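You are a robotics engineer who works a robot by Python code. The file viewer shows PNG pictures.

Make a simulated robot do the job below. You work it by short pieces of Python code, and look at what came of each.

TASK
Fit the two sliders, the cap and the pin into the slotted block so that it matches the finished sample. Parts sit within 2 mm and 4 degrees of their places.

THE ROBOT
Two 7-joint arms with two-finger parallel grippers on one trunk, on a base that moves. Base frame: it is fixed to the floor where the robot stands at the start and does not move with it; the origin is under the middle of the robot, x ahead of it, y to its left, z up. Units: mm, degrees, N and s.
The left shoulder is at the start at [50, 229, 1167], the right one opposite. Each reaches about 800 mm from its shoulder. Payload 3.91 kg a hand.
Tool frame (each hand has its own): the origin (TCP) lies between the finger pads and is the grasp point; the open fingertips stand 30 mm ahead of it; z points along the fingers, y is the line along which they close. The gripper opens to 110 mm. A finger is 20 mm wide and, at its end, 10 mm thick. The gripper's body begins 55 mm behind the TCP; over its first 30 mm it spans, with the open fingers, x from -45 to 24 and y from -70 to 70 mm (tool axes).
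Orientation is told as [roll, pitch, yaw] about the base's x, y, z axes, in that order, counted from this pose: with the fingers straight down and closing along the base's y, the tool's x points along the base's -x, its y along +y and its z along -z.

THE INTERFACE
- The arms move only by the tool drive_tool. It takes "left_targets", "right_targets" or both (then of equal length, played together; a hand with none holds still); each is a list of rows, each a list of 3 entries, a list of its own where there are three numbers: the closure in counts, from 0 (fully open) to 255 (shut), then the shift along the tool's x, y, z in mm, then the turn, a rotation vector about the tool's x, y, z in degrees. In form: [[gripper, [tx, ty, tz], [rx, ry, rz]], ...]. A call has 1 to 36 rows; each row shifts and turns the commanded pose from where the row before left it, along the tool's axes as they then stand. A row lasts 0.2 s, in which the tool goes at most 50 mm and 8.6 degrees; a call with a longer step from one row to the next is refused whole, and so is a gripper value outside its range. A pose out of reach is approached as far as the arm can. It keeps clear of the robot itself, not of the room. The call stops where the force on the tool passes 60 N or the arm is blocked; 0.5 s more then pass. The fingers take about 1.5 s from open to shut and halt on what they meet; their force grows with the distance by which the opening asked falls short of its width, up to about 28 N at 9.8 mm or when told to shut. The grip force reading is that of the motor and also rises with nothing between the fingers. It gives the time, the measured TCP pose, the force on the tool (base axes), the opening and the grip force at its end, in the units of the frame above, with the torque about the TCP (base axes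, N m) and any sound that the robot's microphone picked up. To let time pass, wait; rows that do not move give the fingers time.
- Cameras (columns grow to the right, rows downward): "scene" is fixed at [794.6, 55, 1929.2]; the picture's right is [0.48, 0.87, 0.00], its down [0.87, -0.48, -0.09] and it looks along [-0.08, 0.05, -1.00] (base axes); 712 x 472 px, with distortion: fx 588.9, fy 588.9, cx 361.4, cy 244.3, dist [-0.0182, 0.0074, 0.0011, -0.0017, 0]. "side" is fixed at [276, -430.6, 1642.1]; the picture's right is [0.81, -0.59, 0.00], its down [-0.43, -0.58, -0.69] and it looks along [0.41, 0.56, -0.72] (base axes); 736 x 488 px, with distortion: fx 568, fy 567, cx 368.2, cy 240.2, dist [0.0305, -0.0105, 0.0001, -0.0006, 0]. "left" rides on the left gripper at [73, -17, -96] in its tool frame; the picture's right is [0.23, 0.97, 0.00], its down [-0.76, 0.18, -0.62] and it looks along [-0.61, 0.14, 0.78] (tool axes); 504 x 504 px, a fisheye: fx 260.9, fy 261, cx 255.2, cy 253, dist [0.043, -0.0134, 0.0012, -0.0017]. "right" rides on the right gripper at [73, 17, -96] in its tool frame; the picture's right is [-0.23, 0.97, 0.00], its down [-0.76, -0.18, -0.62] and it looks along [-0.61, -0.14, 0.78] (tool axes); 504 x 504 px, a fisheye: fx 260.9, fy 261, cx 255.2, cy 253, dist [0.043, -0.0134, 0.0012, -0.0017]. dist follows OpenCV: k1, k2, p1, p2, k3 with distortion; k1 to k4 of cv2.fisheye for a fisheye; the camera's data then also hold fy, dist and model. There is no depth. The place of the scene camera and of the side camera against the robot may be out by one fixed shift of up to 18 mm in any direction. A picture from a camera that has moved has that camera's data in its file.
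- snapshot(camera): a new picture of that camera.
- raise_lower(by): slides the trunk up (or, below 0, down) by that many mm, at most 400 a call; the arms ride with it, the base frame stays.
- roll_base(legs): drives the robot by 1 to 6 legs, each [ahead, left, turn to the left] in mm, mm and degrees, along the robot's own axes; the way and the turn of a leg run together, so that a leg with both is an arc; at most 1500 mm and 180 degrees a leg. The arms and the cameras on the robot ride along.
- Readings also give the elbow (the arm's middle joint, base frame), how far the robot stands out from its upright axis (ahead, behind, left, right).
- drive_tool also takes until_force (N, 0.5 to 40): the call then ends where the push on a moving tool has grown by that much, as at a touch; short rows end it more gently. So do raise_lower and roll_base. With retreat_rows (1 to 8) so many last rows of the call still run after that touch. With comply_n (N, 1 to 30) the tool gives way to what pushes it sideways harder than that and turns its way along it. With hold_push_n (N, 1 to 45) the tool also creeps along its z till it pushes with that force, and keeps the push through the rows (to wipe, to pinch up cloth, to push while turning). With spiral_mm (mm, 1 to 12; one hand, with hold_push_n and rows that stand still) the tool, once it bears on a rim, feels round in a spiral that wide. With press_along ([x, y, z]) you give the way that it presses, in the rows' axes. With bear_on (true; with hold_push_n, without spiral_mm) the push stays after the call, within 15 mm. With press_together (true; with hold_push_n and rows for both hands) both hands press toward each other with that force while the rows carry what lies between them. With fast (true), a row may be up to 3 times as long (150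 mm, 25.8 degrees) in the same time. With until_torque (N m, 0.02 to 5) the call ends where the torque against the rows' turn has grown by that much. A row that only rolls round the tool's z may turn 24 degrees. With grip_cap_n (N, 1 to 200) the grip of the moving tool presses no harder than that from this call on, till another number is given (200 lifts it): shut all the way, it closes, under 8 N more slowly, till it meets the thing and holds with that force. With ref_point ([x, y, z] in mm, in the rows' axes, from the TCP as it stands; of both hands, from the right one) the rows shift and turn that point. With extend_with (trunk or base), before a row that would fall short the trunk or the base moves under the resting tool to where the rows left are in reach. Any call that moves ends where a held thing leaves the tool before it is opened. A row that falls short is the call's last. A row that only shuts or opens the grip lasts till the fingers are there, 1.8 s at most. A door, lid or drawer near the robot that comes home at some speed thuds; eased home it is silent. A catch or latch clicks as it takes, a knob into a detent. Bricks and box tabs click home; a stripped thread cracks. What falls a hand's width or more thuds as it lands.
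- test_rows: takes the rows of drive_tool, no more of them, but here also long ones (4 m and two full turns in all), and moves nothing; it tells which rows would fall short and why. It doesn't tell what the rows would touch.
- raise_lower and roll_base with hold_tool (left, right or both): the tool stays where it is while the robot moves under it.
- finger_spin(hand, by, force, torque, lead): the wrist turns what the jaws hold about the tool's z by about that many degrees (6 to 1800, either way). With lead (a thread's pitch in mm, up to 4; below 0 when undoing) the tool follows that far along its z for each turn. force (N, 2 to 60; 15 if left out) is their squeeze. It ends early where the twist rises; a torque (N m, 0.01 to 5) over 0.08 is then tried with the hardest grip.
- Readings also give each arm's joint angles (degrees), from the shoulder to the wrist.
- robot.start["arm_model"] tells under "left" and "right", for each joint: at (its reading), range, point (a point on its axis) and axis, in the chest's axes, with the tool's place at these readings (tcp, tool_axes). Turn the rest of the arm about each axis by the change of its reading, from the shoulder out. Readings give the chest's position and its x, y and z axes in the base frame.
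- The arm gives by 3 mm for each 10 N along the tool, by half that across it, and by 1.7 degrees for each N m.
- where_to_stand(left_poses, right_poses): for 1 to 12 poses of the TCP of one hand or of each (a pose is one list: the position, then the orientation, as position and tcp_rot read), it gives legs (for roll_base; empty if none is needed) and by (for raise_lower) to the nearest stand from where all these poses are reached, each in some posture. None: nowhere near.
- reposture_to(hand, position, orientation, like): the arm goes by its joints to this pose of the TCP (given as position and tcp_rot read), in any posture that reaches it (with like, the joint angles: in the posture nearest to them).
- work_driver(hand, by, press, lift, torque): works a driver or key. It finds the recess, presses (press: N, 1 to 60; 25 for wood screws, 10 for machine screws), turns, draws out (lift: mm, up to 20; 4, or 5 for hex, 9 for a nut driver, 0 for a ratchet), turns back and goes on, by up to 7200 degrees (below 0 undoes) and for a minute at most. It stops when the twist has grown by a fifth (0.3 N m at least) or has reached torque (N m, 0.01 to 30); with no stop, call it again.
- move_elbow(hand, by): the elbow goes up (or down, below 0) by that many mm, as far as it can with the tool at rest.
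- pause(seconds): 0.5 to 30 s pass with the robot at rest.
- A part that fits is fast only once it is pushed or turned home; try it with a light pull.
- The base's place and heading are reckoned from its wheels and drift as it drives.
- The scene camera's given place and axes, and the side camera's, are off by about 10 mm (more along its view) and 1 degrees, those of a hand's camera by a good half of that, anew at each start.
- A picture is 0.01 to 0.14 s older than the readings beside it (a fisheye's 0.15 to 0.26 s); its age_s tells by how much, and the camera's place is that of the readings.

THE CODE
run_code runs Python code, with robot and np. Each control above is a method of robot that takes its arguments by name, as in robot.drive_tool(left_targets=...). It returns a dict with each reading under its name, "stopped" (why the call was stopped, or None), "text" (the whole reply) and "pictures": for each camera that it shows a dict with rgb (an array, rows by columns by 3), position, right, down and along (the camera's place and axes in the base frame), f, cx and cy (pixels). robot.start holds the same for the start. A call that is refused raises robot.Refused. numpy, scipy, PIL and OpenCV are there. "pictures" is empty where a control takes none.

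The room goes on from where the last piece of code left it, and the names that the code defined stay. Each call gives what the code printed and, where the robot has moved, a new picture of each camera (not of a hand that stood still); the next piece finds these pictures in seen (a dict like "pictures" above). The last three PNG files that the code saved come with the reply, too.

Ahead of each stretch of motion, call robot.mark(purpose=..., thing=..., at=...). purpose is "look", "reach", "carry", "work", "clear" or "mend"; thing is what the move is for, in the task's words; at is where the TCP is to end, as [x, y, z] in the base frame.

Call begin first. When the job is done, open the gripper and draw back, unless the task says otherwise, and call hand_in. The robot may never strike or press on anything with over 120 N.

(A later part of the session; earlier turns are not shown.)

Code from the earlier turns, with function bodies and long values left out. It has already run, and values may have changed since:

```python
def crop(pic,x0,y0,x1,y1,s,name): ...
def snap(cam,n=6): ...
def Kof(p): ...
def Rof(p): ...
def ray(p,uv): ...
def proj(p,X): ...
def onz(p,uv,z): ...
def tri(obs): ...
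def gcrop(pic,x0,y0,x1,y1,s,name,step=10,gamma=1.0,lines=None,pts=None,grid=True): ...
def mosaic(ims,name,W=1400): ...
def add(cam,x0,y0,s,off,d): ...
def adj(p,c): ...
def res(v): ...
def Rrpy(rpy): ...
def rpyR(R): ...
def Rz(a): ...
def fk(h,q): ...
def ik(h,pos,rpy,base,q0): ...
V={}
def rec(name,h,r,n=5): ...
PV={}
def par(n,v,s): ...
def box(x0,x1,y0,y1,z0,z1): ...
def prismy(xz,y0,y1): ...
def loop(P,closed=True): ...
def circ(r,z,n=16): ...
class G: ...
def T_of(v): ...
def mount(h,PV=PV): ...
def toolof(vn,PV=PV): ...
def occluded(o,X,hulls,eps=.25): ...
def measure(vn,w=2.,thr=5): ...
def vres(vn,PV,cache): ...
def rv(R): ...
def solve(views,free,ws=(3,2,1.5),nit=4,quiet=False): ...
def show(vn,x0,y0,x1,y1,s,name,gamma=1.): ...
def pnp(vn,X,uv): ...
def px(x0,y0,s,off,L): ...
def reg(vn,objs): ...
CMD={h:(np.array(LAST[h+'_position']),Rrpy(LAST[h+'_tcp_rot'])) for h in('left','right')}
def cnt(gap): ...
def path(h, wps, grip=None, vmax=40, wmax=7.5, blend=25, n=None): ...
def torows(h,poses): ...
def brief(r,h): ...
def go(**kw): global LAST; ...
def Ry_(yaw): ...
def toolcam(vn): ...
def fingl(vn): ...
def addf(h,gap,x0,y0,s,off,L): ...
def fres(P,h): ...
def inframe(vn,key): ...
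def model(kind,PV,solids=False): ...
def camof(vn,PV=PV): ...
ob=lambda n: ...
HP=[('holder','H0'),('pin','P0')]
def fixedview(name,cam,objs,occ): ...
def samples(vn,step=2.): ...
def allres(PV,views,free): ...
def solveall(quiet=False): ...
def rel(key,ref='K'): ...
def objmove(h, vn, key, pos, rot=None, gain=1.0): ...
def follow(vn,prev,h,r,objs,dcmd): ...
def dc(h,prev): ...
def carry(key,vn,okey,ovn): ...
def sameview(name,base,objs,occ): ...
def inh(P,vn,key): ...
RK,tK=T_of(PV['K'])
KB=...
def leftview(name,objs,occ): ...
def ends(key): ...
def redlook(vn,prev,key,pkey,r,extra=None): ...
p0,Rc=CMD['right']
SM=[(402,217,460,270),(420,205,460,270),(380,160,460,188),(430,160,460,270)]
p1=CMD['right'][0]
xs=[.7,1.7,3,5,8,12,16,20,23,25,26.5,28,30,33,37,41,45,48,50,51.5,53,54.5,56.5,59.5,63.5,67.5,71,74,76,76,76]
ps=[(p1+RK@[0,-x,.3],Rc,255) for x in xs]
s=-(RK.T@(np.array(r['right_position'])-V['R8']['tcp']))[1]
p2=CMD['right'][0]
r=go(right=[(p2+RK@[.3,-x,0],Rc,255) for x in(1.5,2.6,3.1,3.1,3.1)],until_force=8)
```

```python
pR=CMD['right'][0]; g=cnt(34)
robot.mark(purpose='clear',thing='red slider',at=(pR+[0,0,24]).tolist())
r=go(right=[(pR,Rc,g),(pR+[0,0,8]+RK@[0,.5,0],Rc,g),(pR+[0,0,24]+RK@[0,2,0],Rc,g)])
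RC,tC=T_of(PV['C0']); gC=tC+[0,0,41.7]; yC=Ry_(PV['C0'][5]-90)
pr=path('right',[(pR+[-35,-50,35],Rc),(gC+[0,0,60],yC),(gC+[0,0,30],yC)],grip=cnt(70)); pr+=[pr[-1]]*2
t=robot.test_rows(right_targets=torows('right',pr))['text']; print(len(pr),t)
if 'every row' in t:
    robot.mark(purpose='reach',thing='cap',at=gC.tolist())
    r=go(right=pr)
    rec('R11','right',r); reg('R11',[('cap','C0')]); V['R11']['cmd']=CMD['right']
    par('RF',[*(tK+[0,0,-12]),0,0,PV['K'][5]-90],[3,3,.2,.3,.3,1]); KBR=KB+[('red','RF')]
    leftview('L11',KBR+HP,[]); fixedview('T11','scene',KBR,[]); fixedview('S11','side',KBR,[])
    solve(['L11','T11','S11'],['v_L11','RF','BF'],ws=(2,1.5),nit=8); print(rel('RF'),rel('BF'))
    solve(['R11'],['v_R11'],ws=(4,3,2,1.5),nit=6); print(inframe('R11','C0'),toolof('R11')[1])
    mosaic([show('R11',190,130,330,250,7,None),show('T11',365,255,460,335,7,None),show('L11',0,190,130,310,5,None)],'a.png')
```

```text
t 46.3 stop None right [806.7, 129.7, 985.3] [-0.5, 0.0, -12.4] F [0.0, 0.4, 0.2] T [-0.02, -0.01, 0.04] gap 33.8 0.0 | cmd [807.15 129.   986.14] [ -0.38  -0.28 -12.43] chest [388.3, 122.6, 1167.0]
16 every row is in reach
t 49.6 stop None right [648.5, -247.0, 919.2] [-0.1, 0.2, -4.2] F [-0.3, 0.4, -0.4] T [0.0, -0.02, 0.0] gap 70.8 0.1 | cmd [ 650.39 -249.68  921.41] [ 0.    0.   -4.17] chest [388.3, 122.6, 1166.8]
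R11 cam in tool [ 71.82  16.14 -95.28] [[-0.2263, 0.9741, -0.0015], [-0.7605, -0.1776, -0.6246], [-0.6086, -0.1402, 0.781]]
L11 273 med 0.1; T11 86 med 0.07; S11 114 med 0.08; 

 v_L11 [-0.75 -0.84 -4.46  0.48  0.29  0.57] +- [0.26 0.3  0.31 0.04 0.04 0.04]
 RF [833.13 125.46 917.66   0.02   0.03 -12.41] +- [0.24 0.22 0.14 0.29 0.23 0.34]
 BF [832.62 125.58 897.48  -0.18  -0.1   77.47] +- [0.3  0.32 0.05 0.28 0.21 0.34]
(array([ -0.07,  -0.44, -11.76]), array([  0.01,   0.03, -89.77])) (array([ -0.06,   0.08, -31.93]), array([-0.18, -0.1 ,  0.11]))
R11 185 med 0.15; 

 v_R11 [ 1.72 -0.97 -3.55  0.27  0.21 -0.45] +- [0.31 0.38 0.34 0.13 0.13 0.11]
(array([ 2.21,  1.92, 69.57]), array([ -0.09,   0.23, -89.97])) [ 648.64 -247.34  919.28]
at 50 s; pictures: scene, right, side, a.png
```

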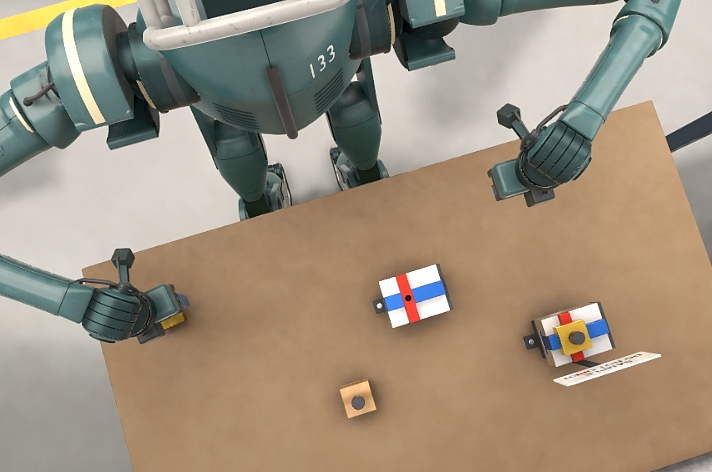

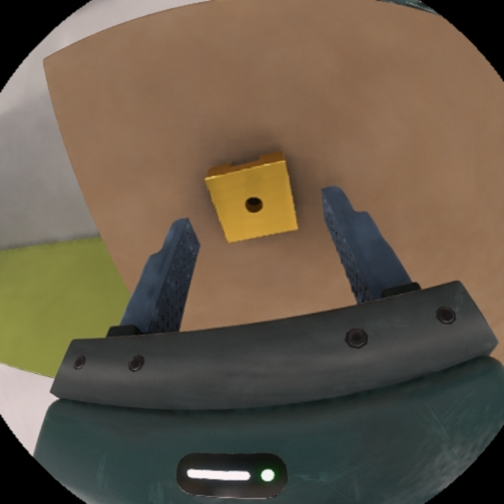

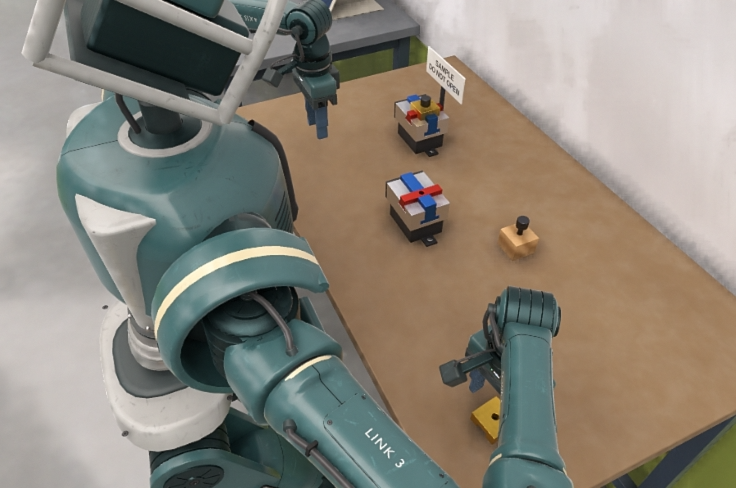

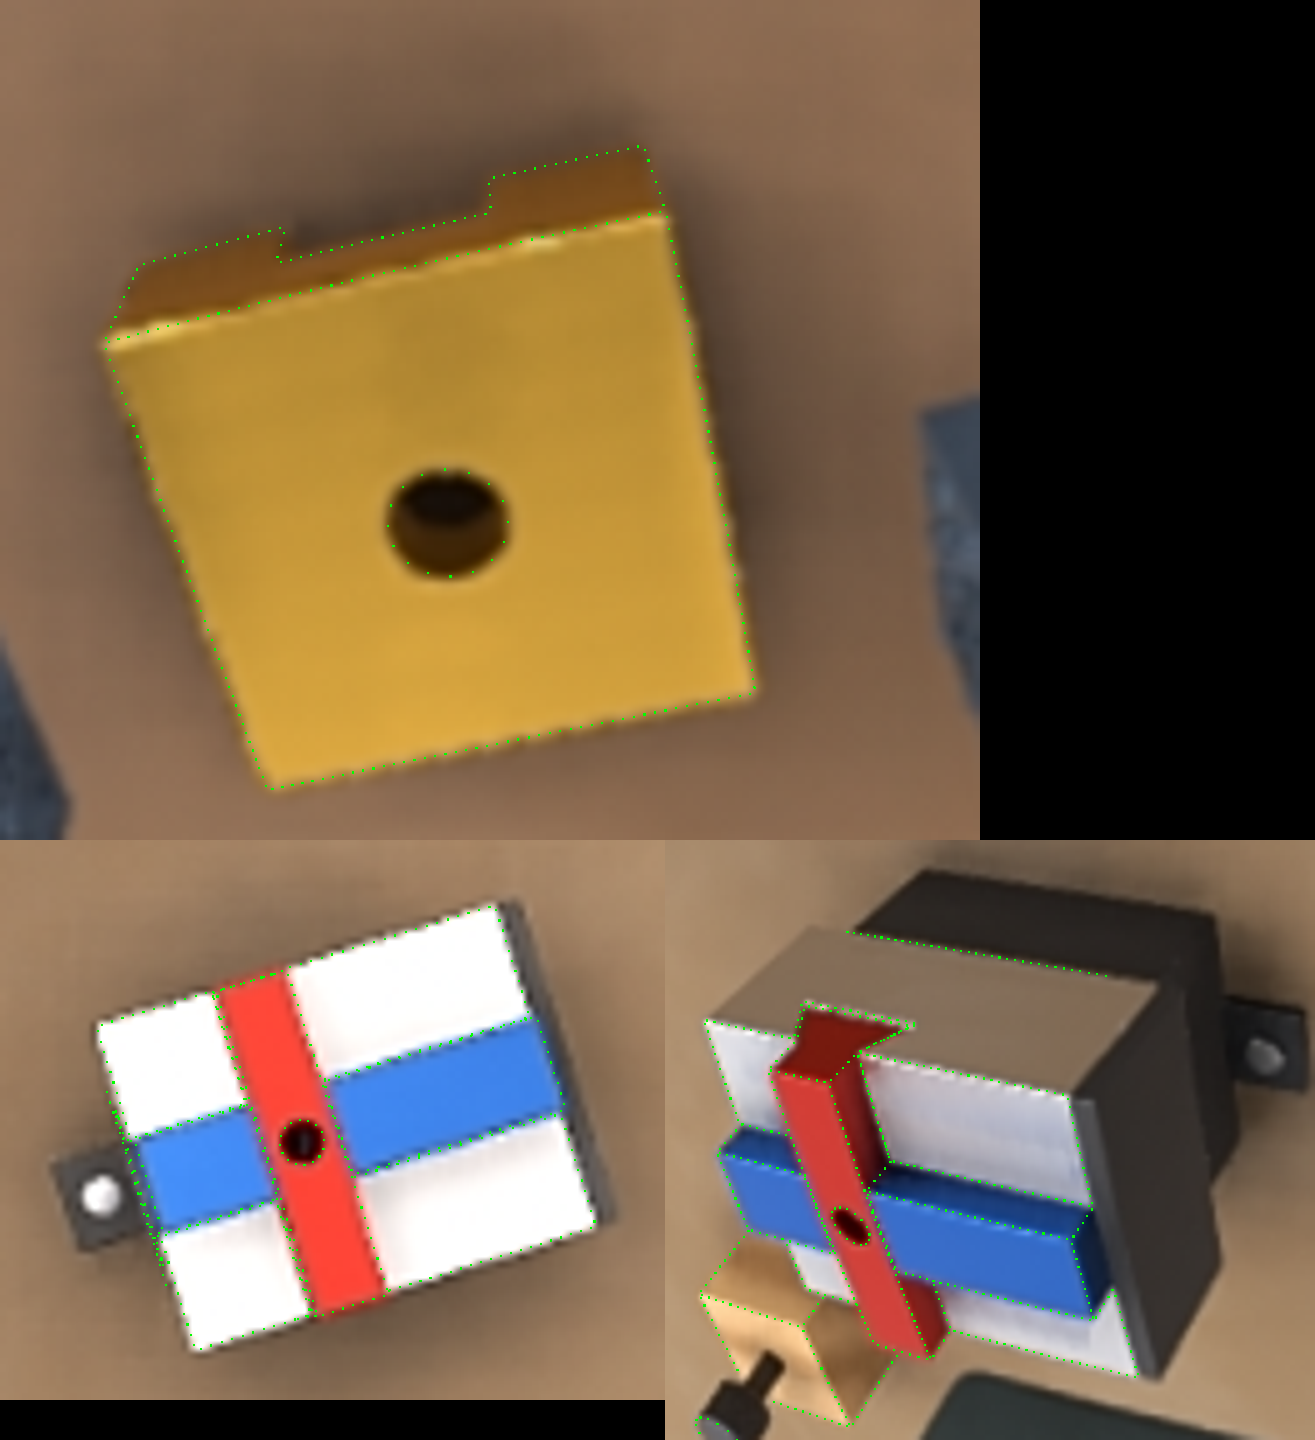

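```python
solve(['R11','R1','R2','scene','side'],['v_R11','C0','cw','cH','cg2','cgh'],ws=(1.5,1.5),nit=8)
RC,tC=T_of(PV['C0']); g11=inframe('R11','C0'); print(g11)
tgt=CMD['right'][0]+RC@(np.array([0,0,41.6])-g11[0])
r=go(right=path('right',[(tgt,CMD['right'][1])],n=4)+[(tgt,CMD['right'][1],255)])
par('C1',PV['C0'],[1,1,.1,.2,.2,1])
follow('R12','R11','right',r,[('cap','C1')],dc('right','R11'))
solve(['R12'],['v_R12','C1'],ws=(4,3,2,1.5),nit=6); gc=inframe('R12','C1'); print(gc,toolof('R12')[1])
show('R12',180,150,340,290,6,'a.png')
```

```text
R11 185 med 0.14; R1 224 med 0.07; R2 234 med 0.1; scene 358 med 0.1; side 452 med 0.09; 

 v_R11 [ 1.76 -0.97 -3.52  0.28  0.22 -0.47] +- [0.38 0.4  0.54 0.13 0.13 0.13]
 C0 [ 650.38 -249.68  849.71   -0.     -0.     85.76] +- [0.1  0.09 0.05 0.01 0.01 0.19]cw=23.65(0.09) cH=19.53(0.26) cg2=9.50(1.50) cgh=9.89(0.51) 
(array([ 2.18,  1.87, 69.59]), array([ -0.08,   0.24, -89.93]))
t 51.9 stop None right [648.7, -250.2, 891.3] [-0.1, 0.2, -4.2] F [0.1, 0.3, -0.5] T [-0.02, 0.01, 0.04] gap 47.6 28.0 | cmd [ 652.1  -251.99  893.42] [ 0.    0.   -4.17] chest [388.3, 122.5, 1166.8]
R12 cam in tool [ 70.29  17.16 -96.19] [[-0.2281, 0.9736, -0.0003], [-0.7608, -0.1784, -0.624], [-0.6076, -0.1421, 0.7814]]
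R12 202 med 0.14; 

 v_R12 [ 1.5  -1.11 -3.82  0.3   0.22 -0.43] +- [0.75 0.77 0.3  0.13 0.13 0.14]
 C1 [ 650.08 -249.76  849.71   -0.08   -0.04   85.75] +- [0.73 0.73 0.1  0.16 0.18 0.21]
(array([-0.13, -0.08, 42.23]), array([ -0.15,   0.38, -89.98])) [ 650.09 -249.92  891.94]
at 52 s; pictures: scene, right, side, a.png
```

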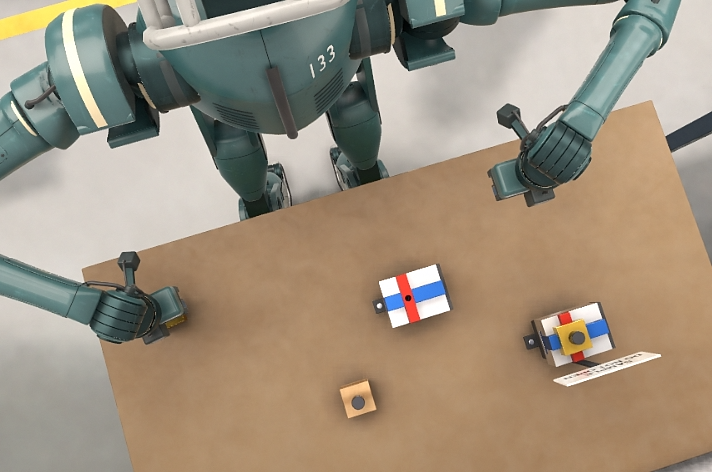

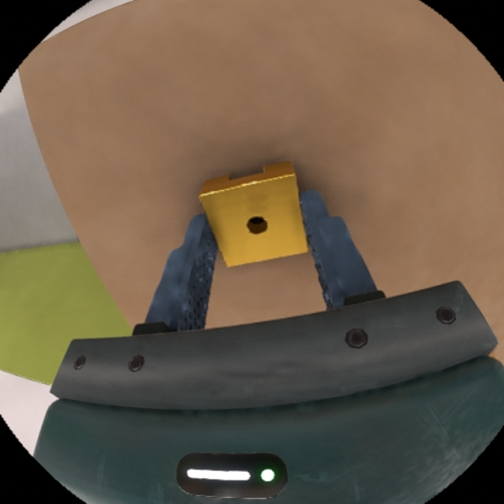

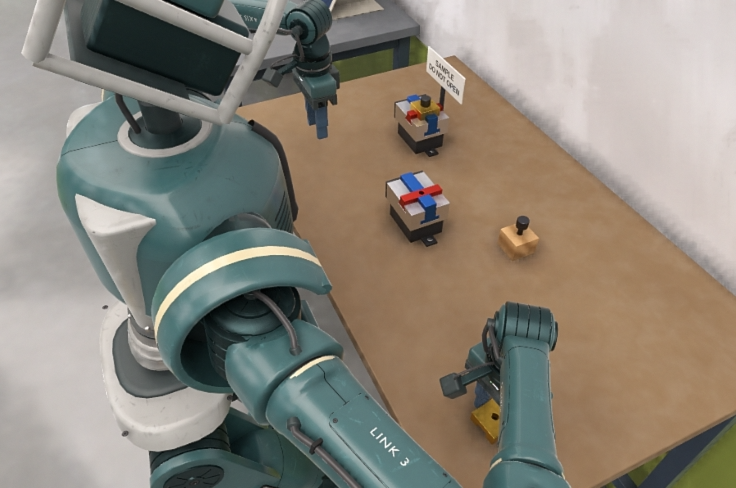

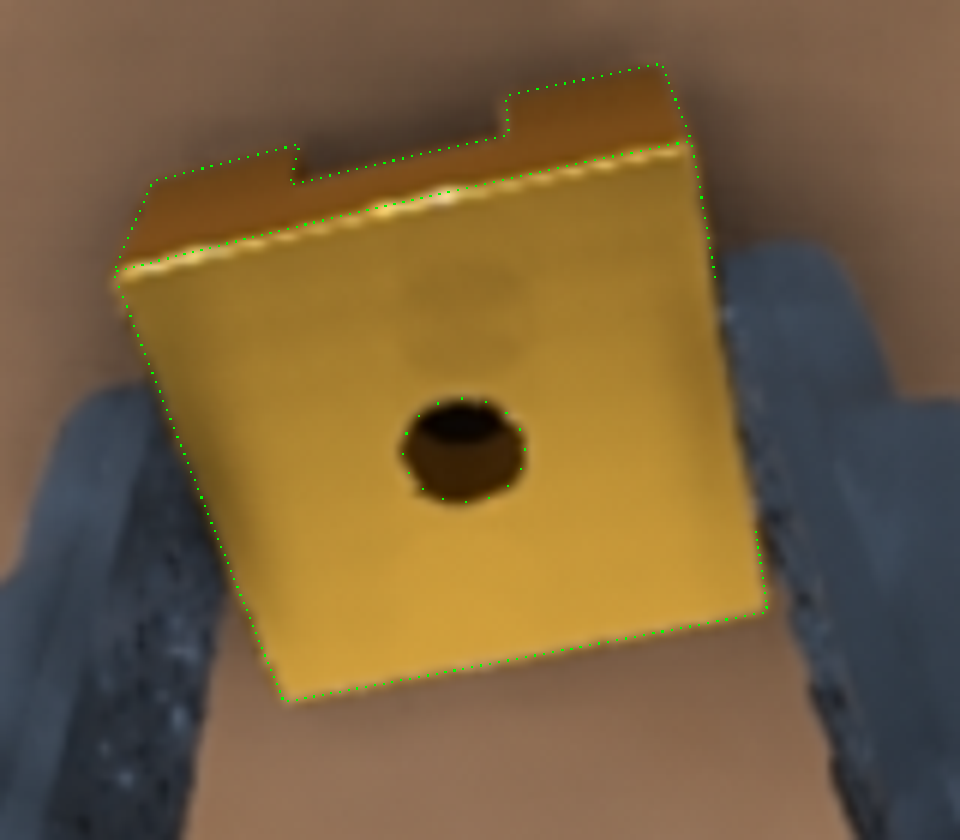

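```python
off=np.array([1.0,-2.8,1.3]); hov=tK+[0,0,15+gc[0][2]]+off; Rcap=Rrpy([-.1,.15,PV['K'][5]-90+.1]); p0=CMD['right'][0]
pr=path('right',[(p0+[0,0,30],CMD['right'][1]),(hov+[-70,-140,22],Rcap),(hov+[0,0,22],Rcap),(hov,Rcap)],vmax=38,blend=22); pr+=[pr[-1]]*2
robot.mark(purpose='carry',thing='cap',at=(hov-[0,0,15]).tolist())
r=go(right=pr)
rec('R13','right',r); reg('R13',KBR+[('cap','C2')]); V['R13']['cmd']=CMD['right']; carry('C2','R13','C1','R12')
def look(vn,kind,key,objs,ws=(3,2,1.5)):
    leftview('Lx',objs+[(kind,key)],[vn]); fixedview('Sx','side',objs+[(kind,key)],[vn]); V['Sx']['mask']=SM
    solve([vn,'Lx','Sx'],['v_'+vn,key,'v_Lx'],ws=ws,nit=8)
    print(rel(key),inframe(vn,key),toolof(vn)[1])
    mosaic([show(vn,170,110,380,300,4,None),show('Lx',0,190,120,320,6,None),show('Sx',370,140,460,240,7,None)],'a.png',W=1600)
SM=[(402,217,460,270),(420,205,460,270),(380,130,460,172),(437,160,460,270)]
look('R13','cap','C2',KBR)
```

```text
t 55.4 stop None right [830.4, 127.0, 985.3] [-0.3, 0.4, -12.1] F [0.4, -0.2, -2.3] T [0.0, 0.01, 0.0] gap 47.6 28.0 | cmd [833.72 122.82 987.95] [ -0.1    0.15 -12.53] chest [386.6, 122.9, 1164.6]
R13 cam in tool [ 71.94  17.16 -94.39] [[-0.2289, 0.9734, -0.0011], [-0.7607, -0.1796, -0.6238], [-0.6074, -0.142, 0.7816]]
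R13 438 med 0.14; Lx 215 med 0.15; Sx 59 med 0.13; 

 v_R13 [ 2.22 -1.18 -3.23  0.38  0.23 -0.43] +- [0.23 0.35 0.15 0.12 0.08 0.06]
 C2 [831.04 127.72 942.22  -1.09  -0.03  77.75] +- [0.12 0.16 0.18 0.22 0.4  0.2 ]
 v_Lx [-0.58 -1.17 -4.46  0.51  0.31  0.57] +- [0.28 0.32 0.3  0.04 0.04 0.04]
(array([ 1.68,  2.09, 12.81]), array([-1.09, -0.03,  0.38])) (array([-0.03, -0.78, 42.41]), array([ -0.25,   1.65, -89.92])) [831.   127.68 984.64]
at 55 s; pictures: scene, right, side, a.png
```

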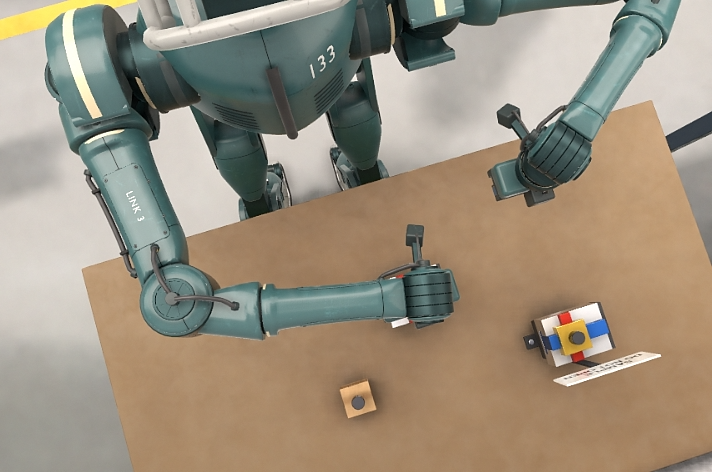

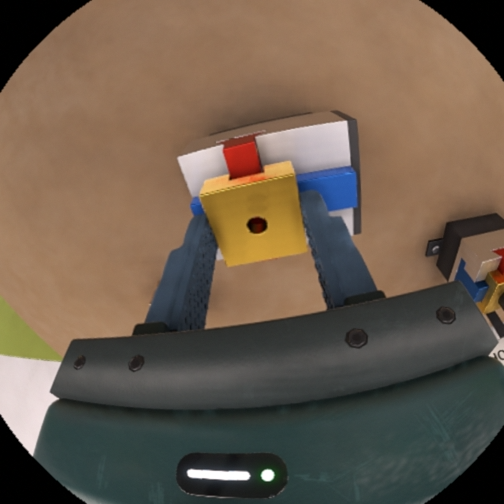

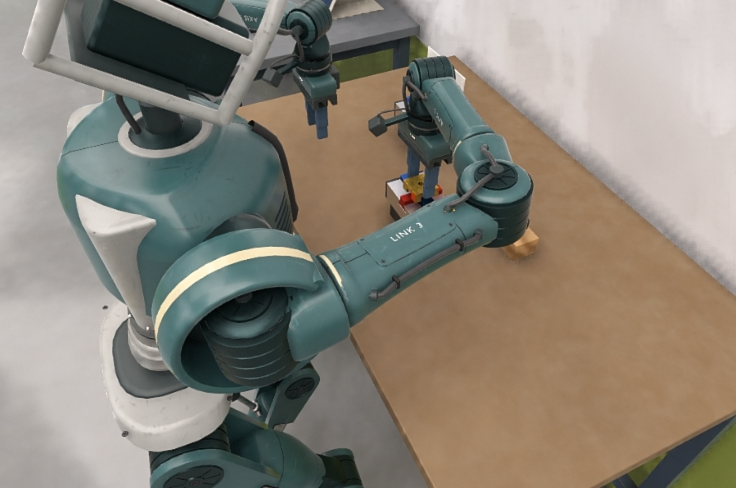

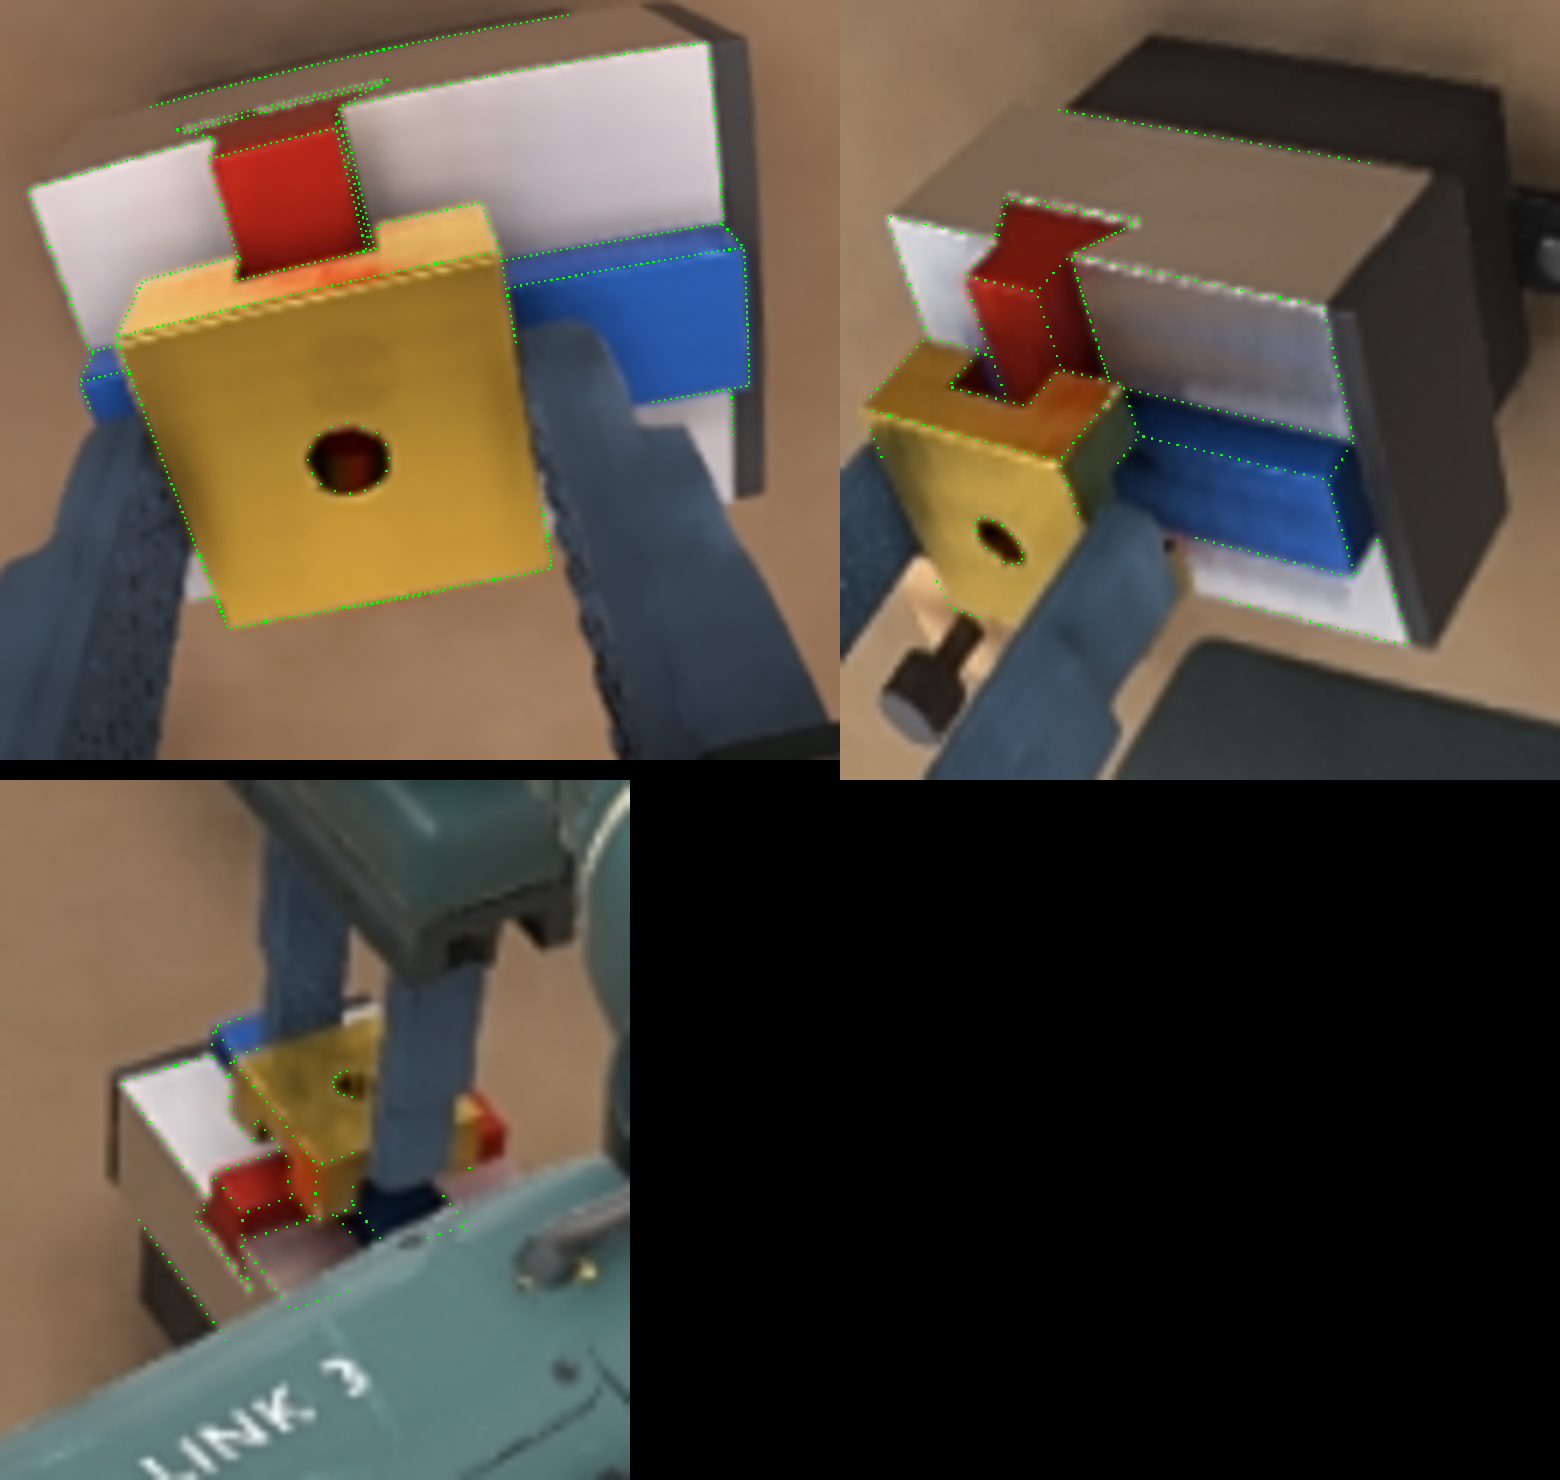

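```python
carry('C2','R13','C1','R12'); print(rel('C2'))
tp,tR=objmove('right','R13','C2',[0,0,11.3],[0,0,.1],.8)
ps=path('right',[(tp,tR)],n=2); ps+=[ps[-1]]*2
r=go(right=ps,until_force=4)
follow('R14','R13','right',r,KBR+[('cap','C3')],dc('right','R13')); carry('C3','R14','C1','R12')
look('R14','cap','C3',KBR); carry('C3','R14','C1','R12'); print(rel('C3'))
```

```text
(array([ 1.71,  2.34, 12.99]), array([0.18, 0.07, 0.44]))
t 56.4 stop None right [832.7, 122.6, 984.2] [-0.3, 0.5, -12.5] F [0.0, -1.0, -2.0] T [0.0, 0.0, -0.02] gap 47.6 28.5 | cmd [835.51 120.63 986.26] [ -0.04   0.   -12.8 ] chest [386.6, 122.8, 1164.6]
R14 cam in tool [ 72.93  18.45 -94.17] [[-0.2294, 0.9733, 0.0002], [-0.7613, -0.1793, -0.623], [-0.6064, -0.1431, 0.7822]]
R14 470 med 0.16; Lx 213 med 0.16; Sx 58 med 0.11; 

 v_R14 [ 2.34 -1.48 -2.56  0.43  0.12 -0.43] +- [0.23 0.33 0.14 0.11 0.08 0.06]
 C3 [832.72 124.59 941.66  -0.85  -0.22  77.41] +- [0.12 0.15 0.17 0.21 0.41 0.21]
 v_Lx [-0.59 -1.08 -4.42  0.51  0.31  0.57] +- [0.28 0.32 0.3  0.04 0.04 0.04]
(array([-1.01, -0.23, 12.24]), array([-0.85, -0.22,  0.05])) (array([ 0.01, -0.7 , 42.34]), array([ -0.43,   1.49, -90.02])) [832.76 124.43 984.01]
(array([-1.07, -0.03, 12.36]), array([0.27, 0.07, 0.01]))
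at 56 s; pictures: scene, side, a.png
```

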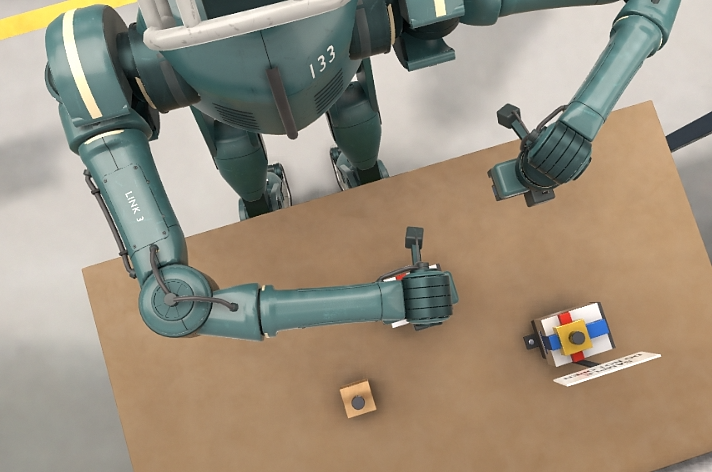

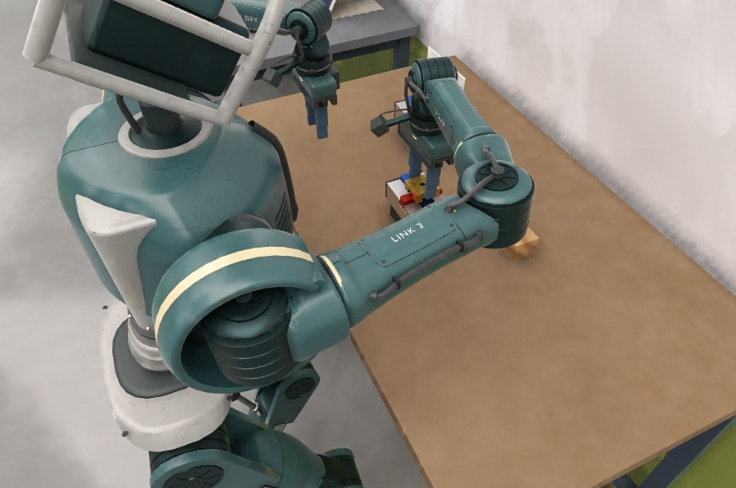

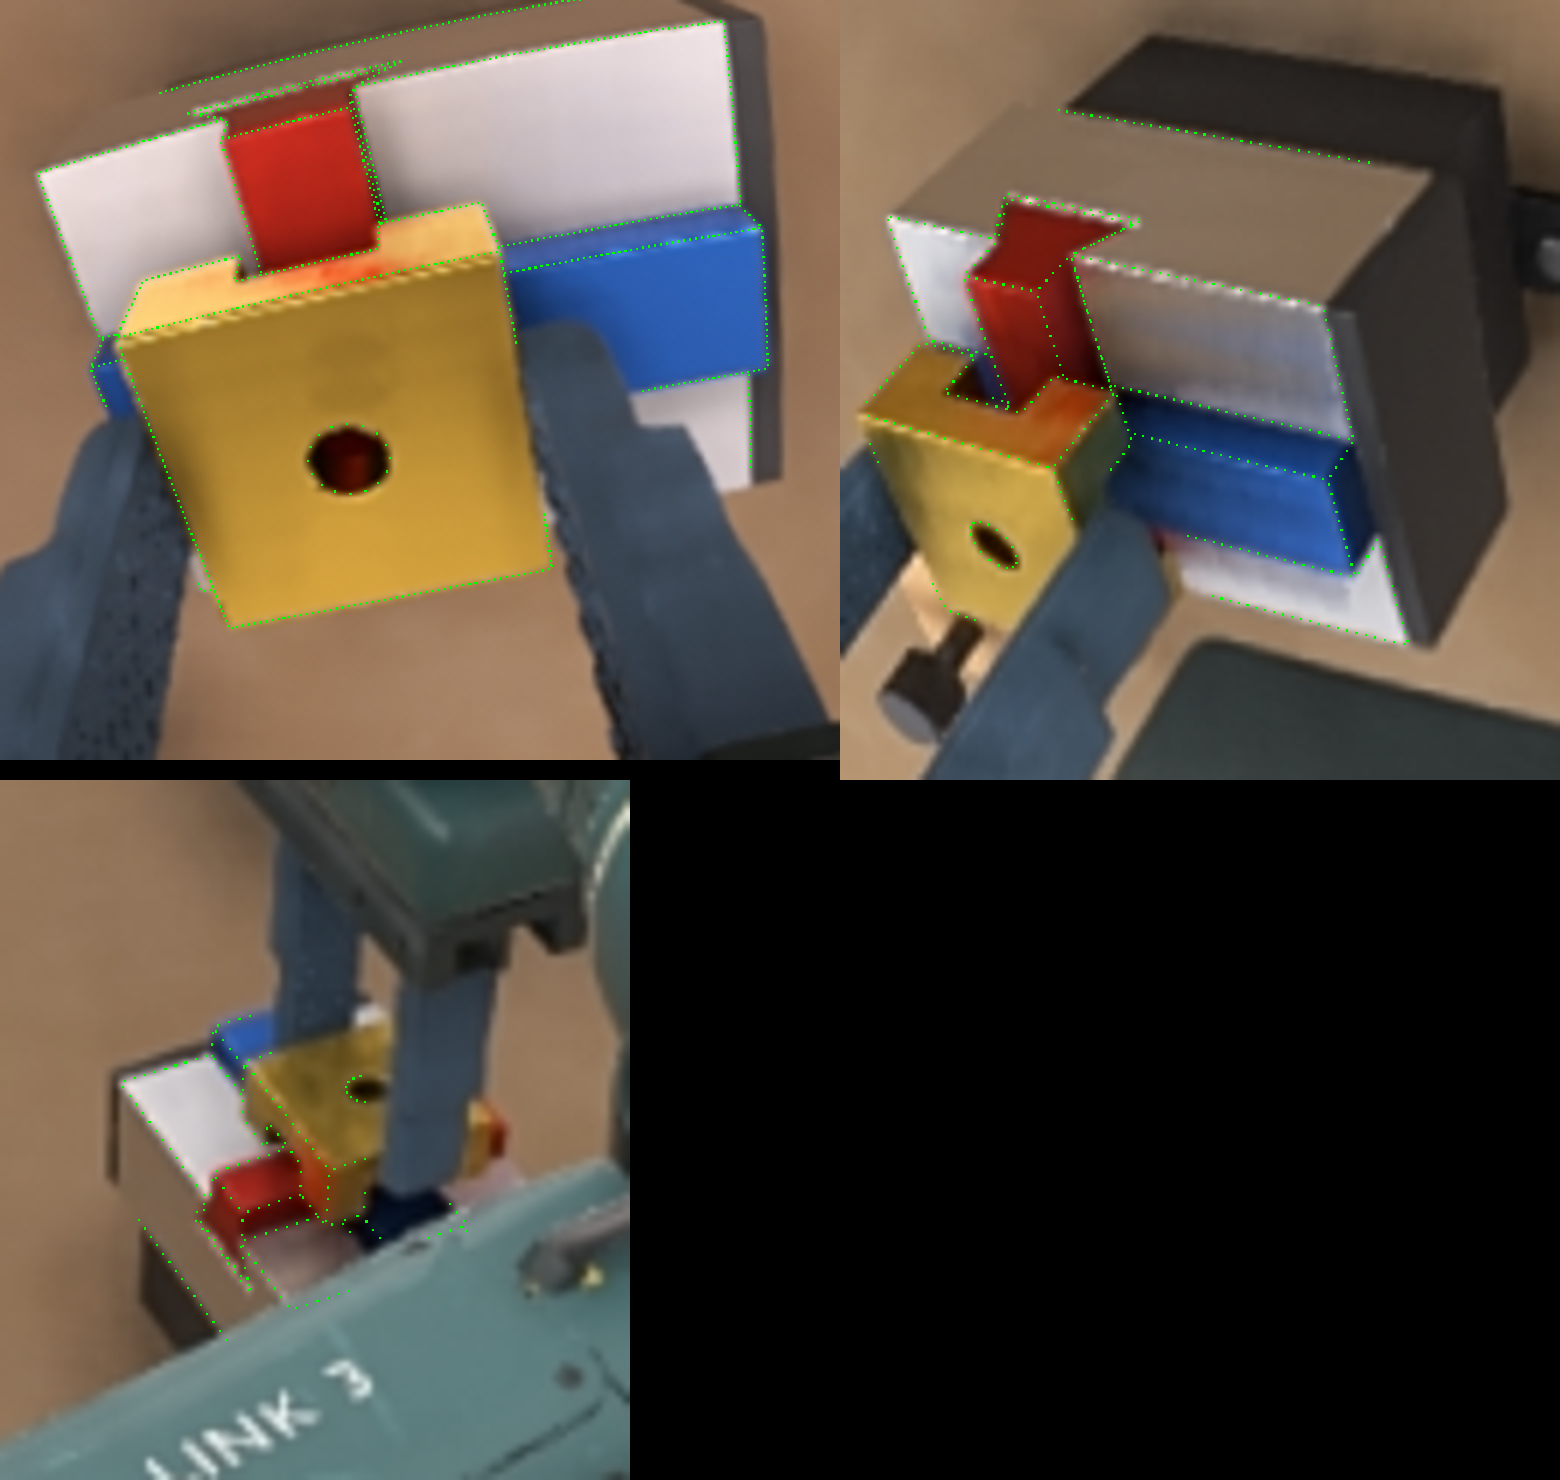

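```python
p0,Rc=CMD['right']
ps=[(p0+RK@[.85,0,-z],Rc,255) for z in(.6,1.5,2.5,3.5,4.7,6.5,8.5,10.3,11.5,12.3,12.8,12.8,12.8)]
r=go(right=ps,until_force=5)
s=V['R14']['tcp'][2]-r['right_position'][2]; print(s)
if r['stopped']: CMD['right']=(p0+RK@[.85,0,-s],Rc)
follow('R15','R14','right',r,KBR+[('cap','C4')],dc('right','R14')); carry('C4','R15','C1','R12')
look('R15','cap','C4',KBR)
```

```text
t 58.3 stop stopped in row 7 (right hand): the force on the tool changed by as much as was asked; the commanded pose now lies on the row's line, as far along as the tool got right [832.9, 123.5, 981.1] [-0.1, 0.7, -12.6] F [-1.8, 1.5, -3.1] T [0.05, 0.06, -0.02] gap 47.6 28.3 | cmd [832.9 123.5 981.1] [ -0.04   0.   -12.8 ] chest [386.5, 122.9, 1164.5]
3.1000000000000227
R15 cam in tool [ 73.24  17.44 -94.74] [[-0.2281, 0.9736, -0.0006], [-0.7611, -0.1787, -0.6235], [-0.6072, -0.1418, 0.7818]]
R15 454 med 0.15; Lx 206 med 0.14; Sx 57 med 0.12; 

 v_R15 [ 3.05 -0.79 -3.32  0.33  0.16 -0.43] +- [0.22 0.33 0.14 0.11 0.08 0.06]
 C4 [832.93 125.27 938.53   0.41  -0.03  77.3 ] +- [0.12 0.16 0.18 0.27 0.41 0.22]
 v_Lx [-0.74 -1.08 -4.51  0.52  0.31  0.57] +- [0.28 0.32 0.3  0.04 0.05 0.04]
(array([-0.3 , -0.29,  9.11]), array([ 0.41, -0.03, -0.06])) (array([-0.11, -0.05, 42.29]), array([ -0.12,   0.39, -89.93])) [833.24 125.06 980.81]
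at 58 s; pictures: scene, right, side, a.png
```

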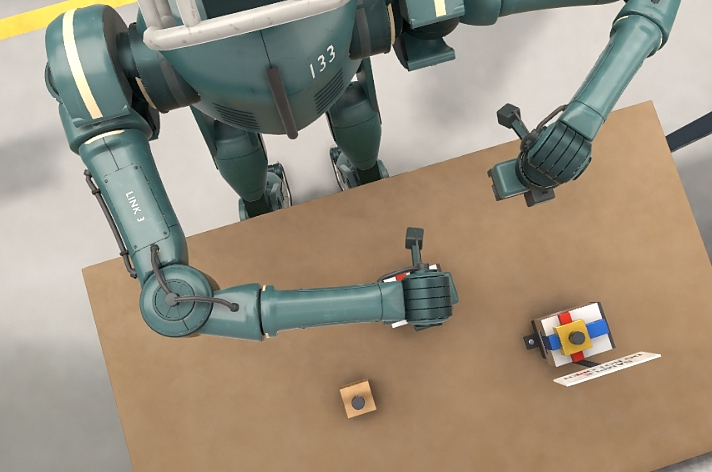

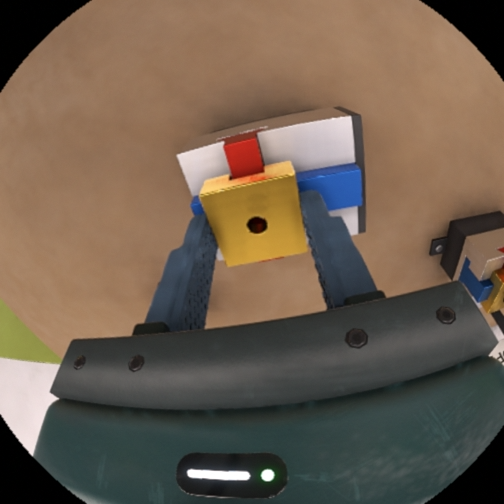

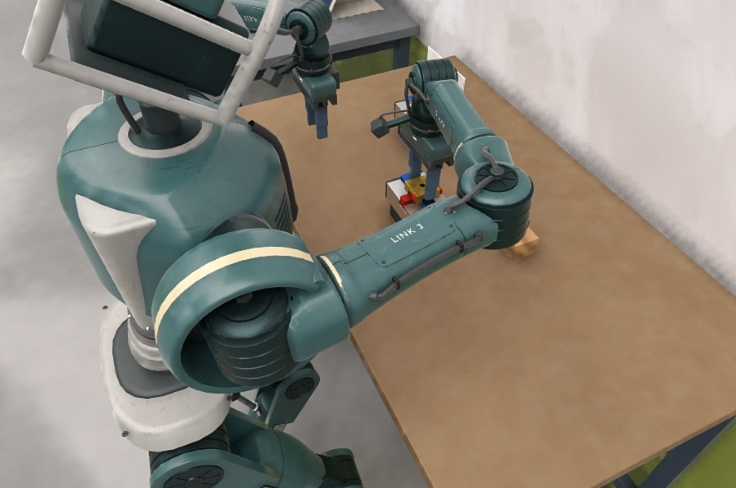

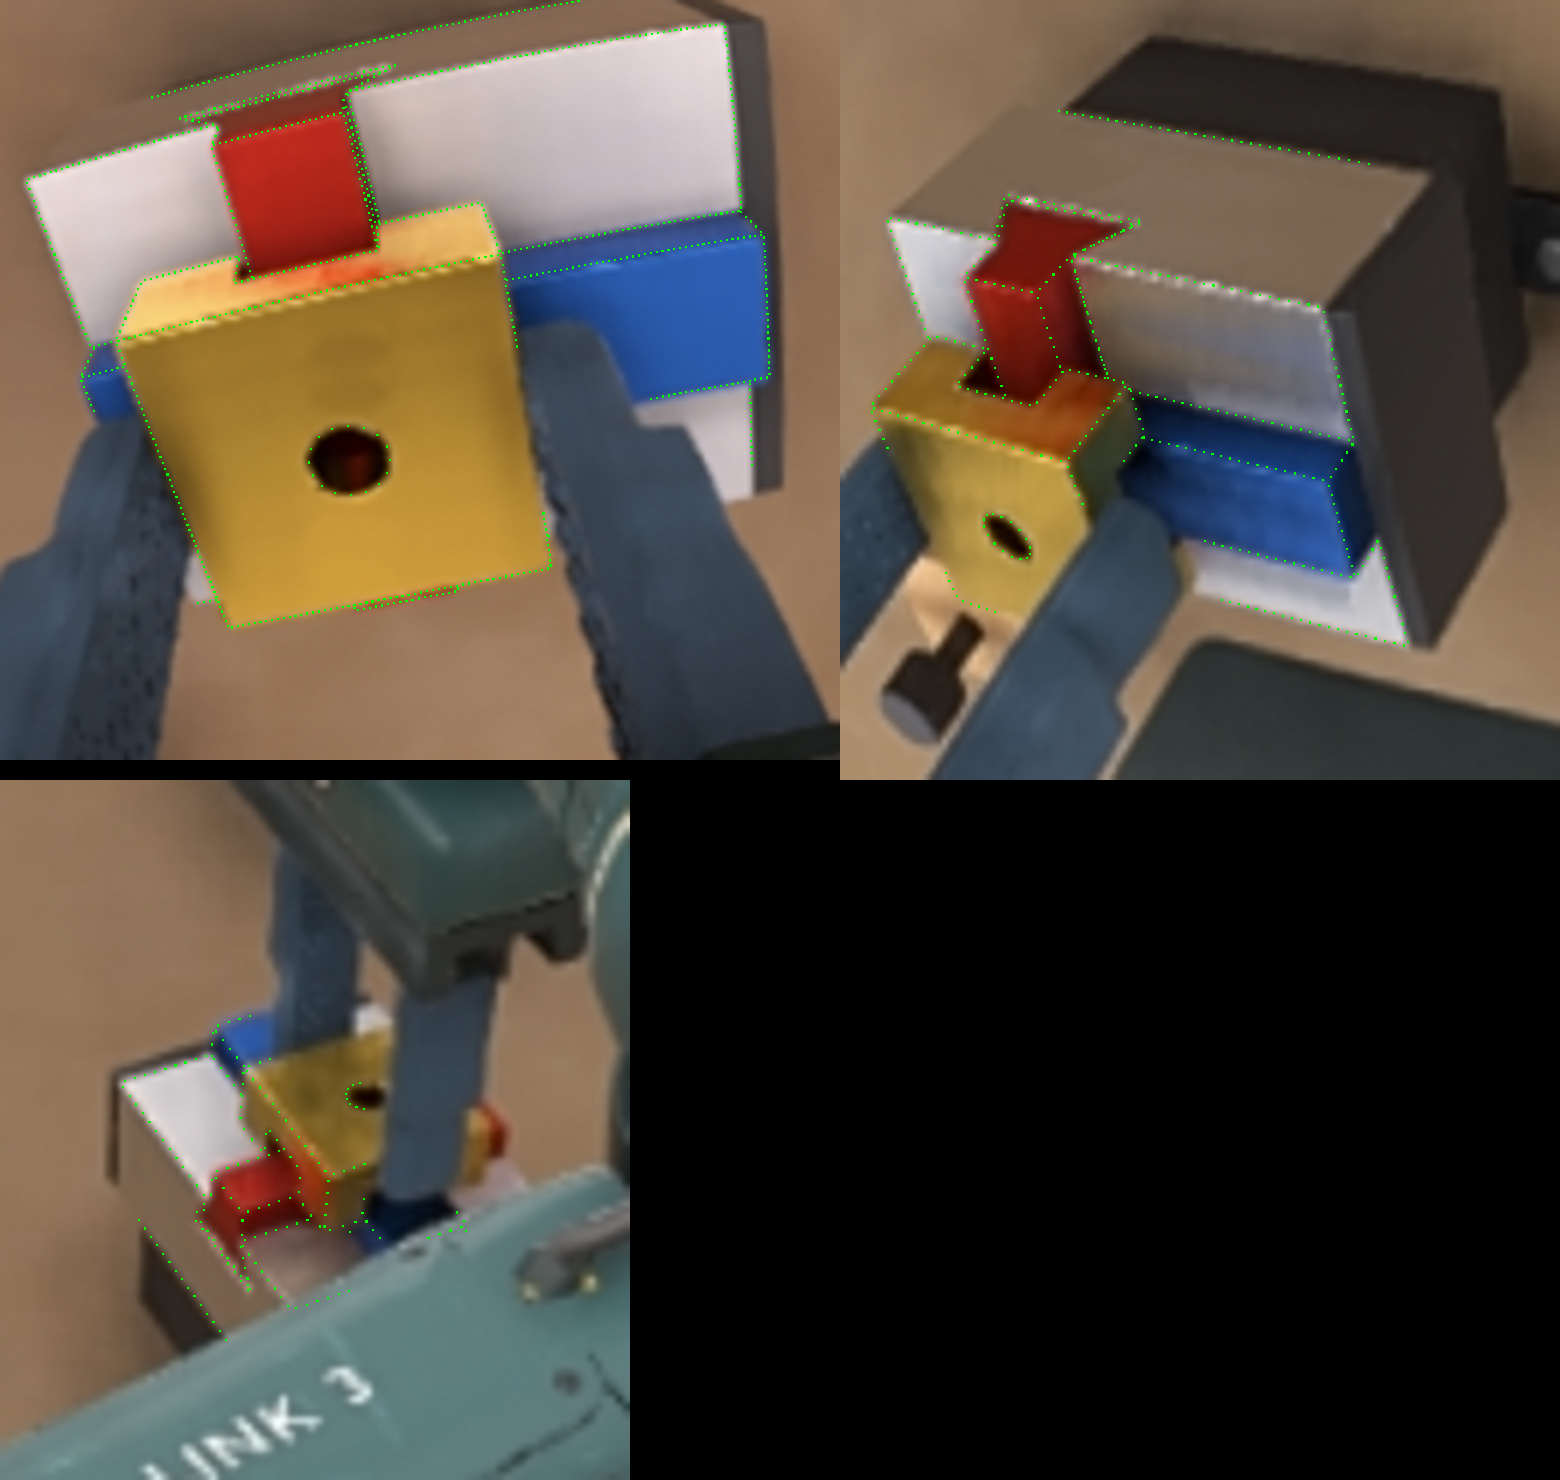

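```python
p0,Rc=CMD['right']
ps=[(p0+RK@[.4,.5,-z],Rc,255) for z in(0,.7,1.7,3,4.8,6.6,8,9,9.6,9.6,9.6)]
r=go(right=ps,until_force=6)
s=V['R15']['tcp'][2]-r['right_position'][2]; print(s,RK.T@r['right_contact_force'])
if r['stopped']: CMD['right']=(p0+RK@[.4,.5,-s],Rc)
follow('R16','R15','right',r,KBR+[('cap','C5')],(RK@[.3,.3,-s],np.eye(3))); carry('C5','R16','C1','R12')
look('R16','cap','C5',KBR)
```

```text
t 60.6 stop None right [832.7, 124.3, 973.8] [-0.2, 0.4, -12.6] F [-2.3, 1.7, 0.7] T [0.05, 0.08, -0.01] gap 47.6 27.8 | cmd [835.3  121.96 973.56] [ -0.04   0.   -12.8 ] chest [386.3, 123.0, 1164.6]
7.300000000000068 [1.16 2.62 0.7 ]
R16 cam in tool [ 70.61  17.85 -94.47] [[-0.2268, 0.974, 0.0002], [-0.7606, -0.1769, -0.6246], [-0.6083, -0.1418, 0.7809]]
R16 482 med 0.16; Lx 191 med 0.13; Sx 55 med 0.1; 

 v_R16 [ 0.19 -1.23 -3.75  0.37  0.14 -0.49] +- [0.2  0.31 0.13 0.11 0.08 0.06]
 C5 [833.08 125.25 930.45  -0.74   0.12  77.27] +- [0.12 0.15 0.18 0.25 0.44 0.23]
 v_Lx [-0.72 -1.11 -4.42  0.51  0.31  0.57] +- [0.28 0.32 0.31 0.04 0.05 0.04]
(array([-0.29, -0.44,  1.04]), array([-0.74,  0.12, -0.09])) (array([-0.13, -0.4 , 42.41]), array([ -0.09,   1.18, -89.87])) [832.93 125.24 972.87]
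at 61 s; pictures: scene, right, side, a.png
```

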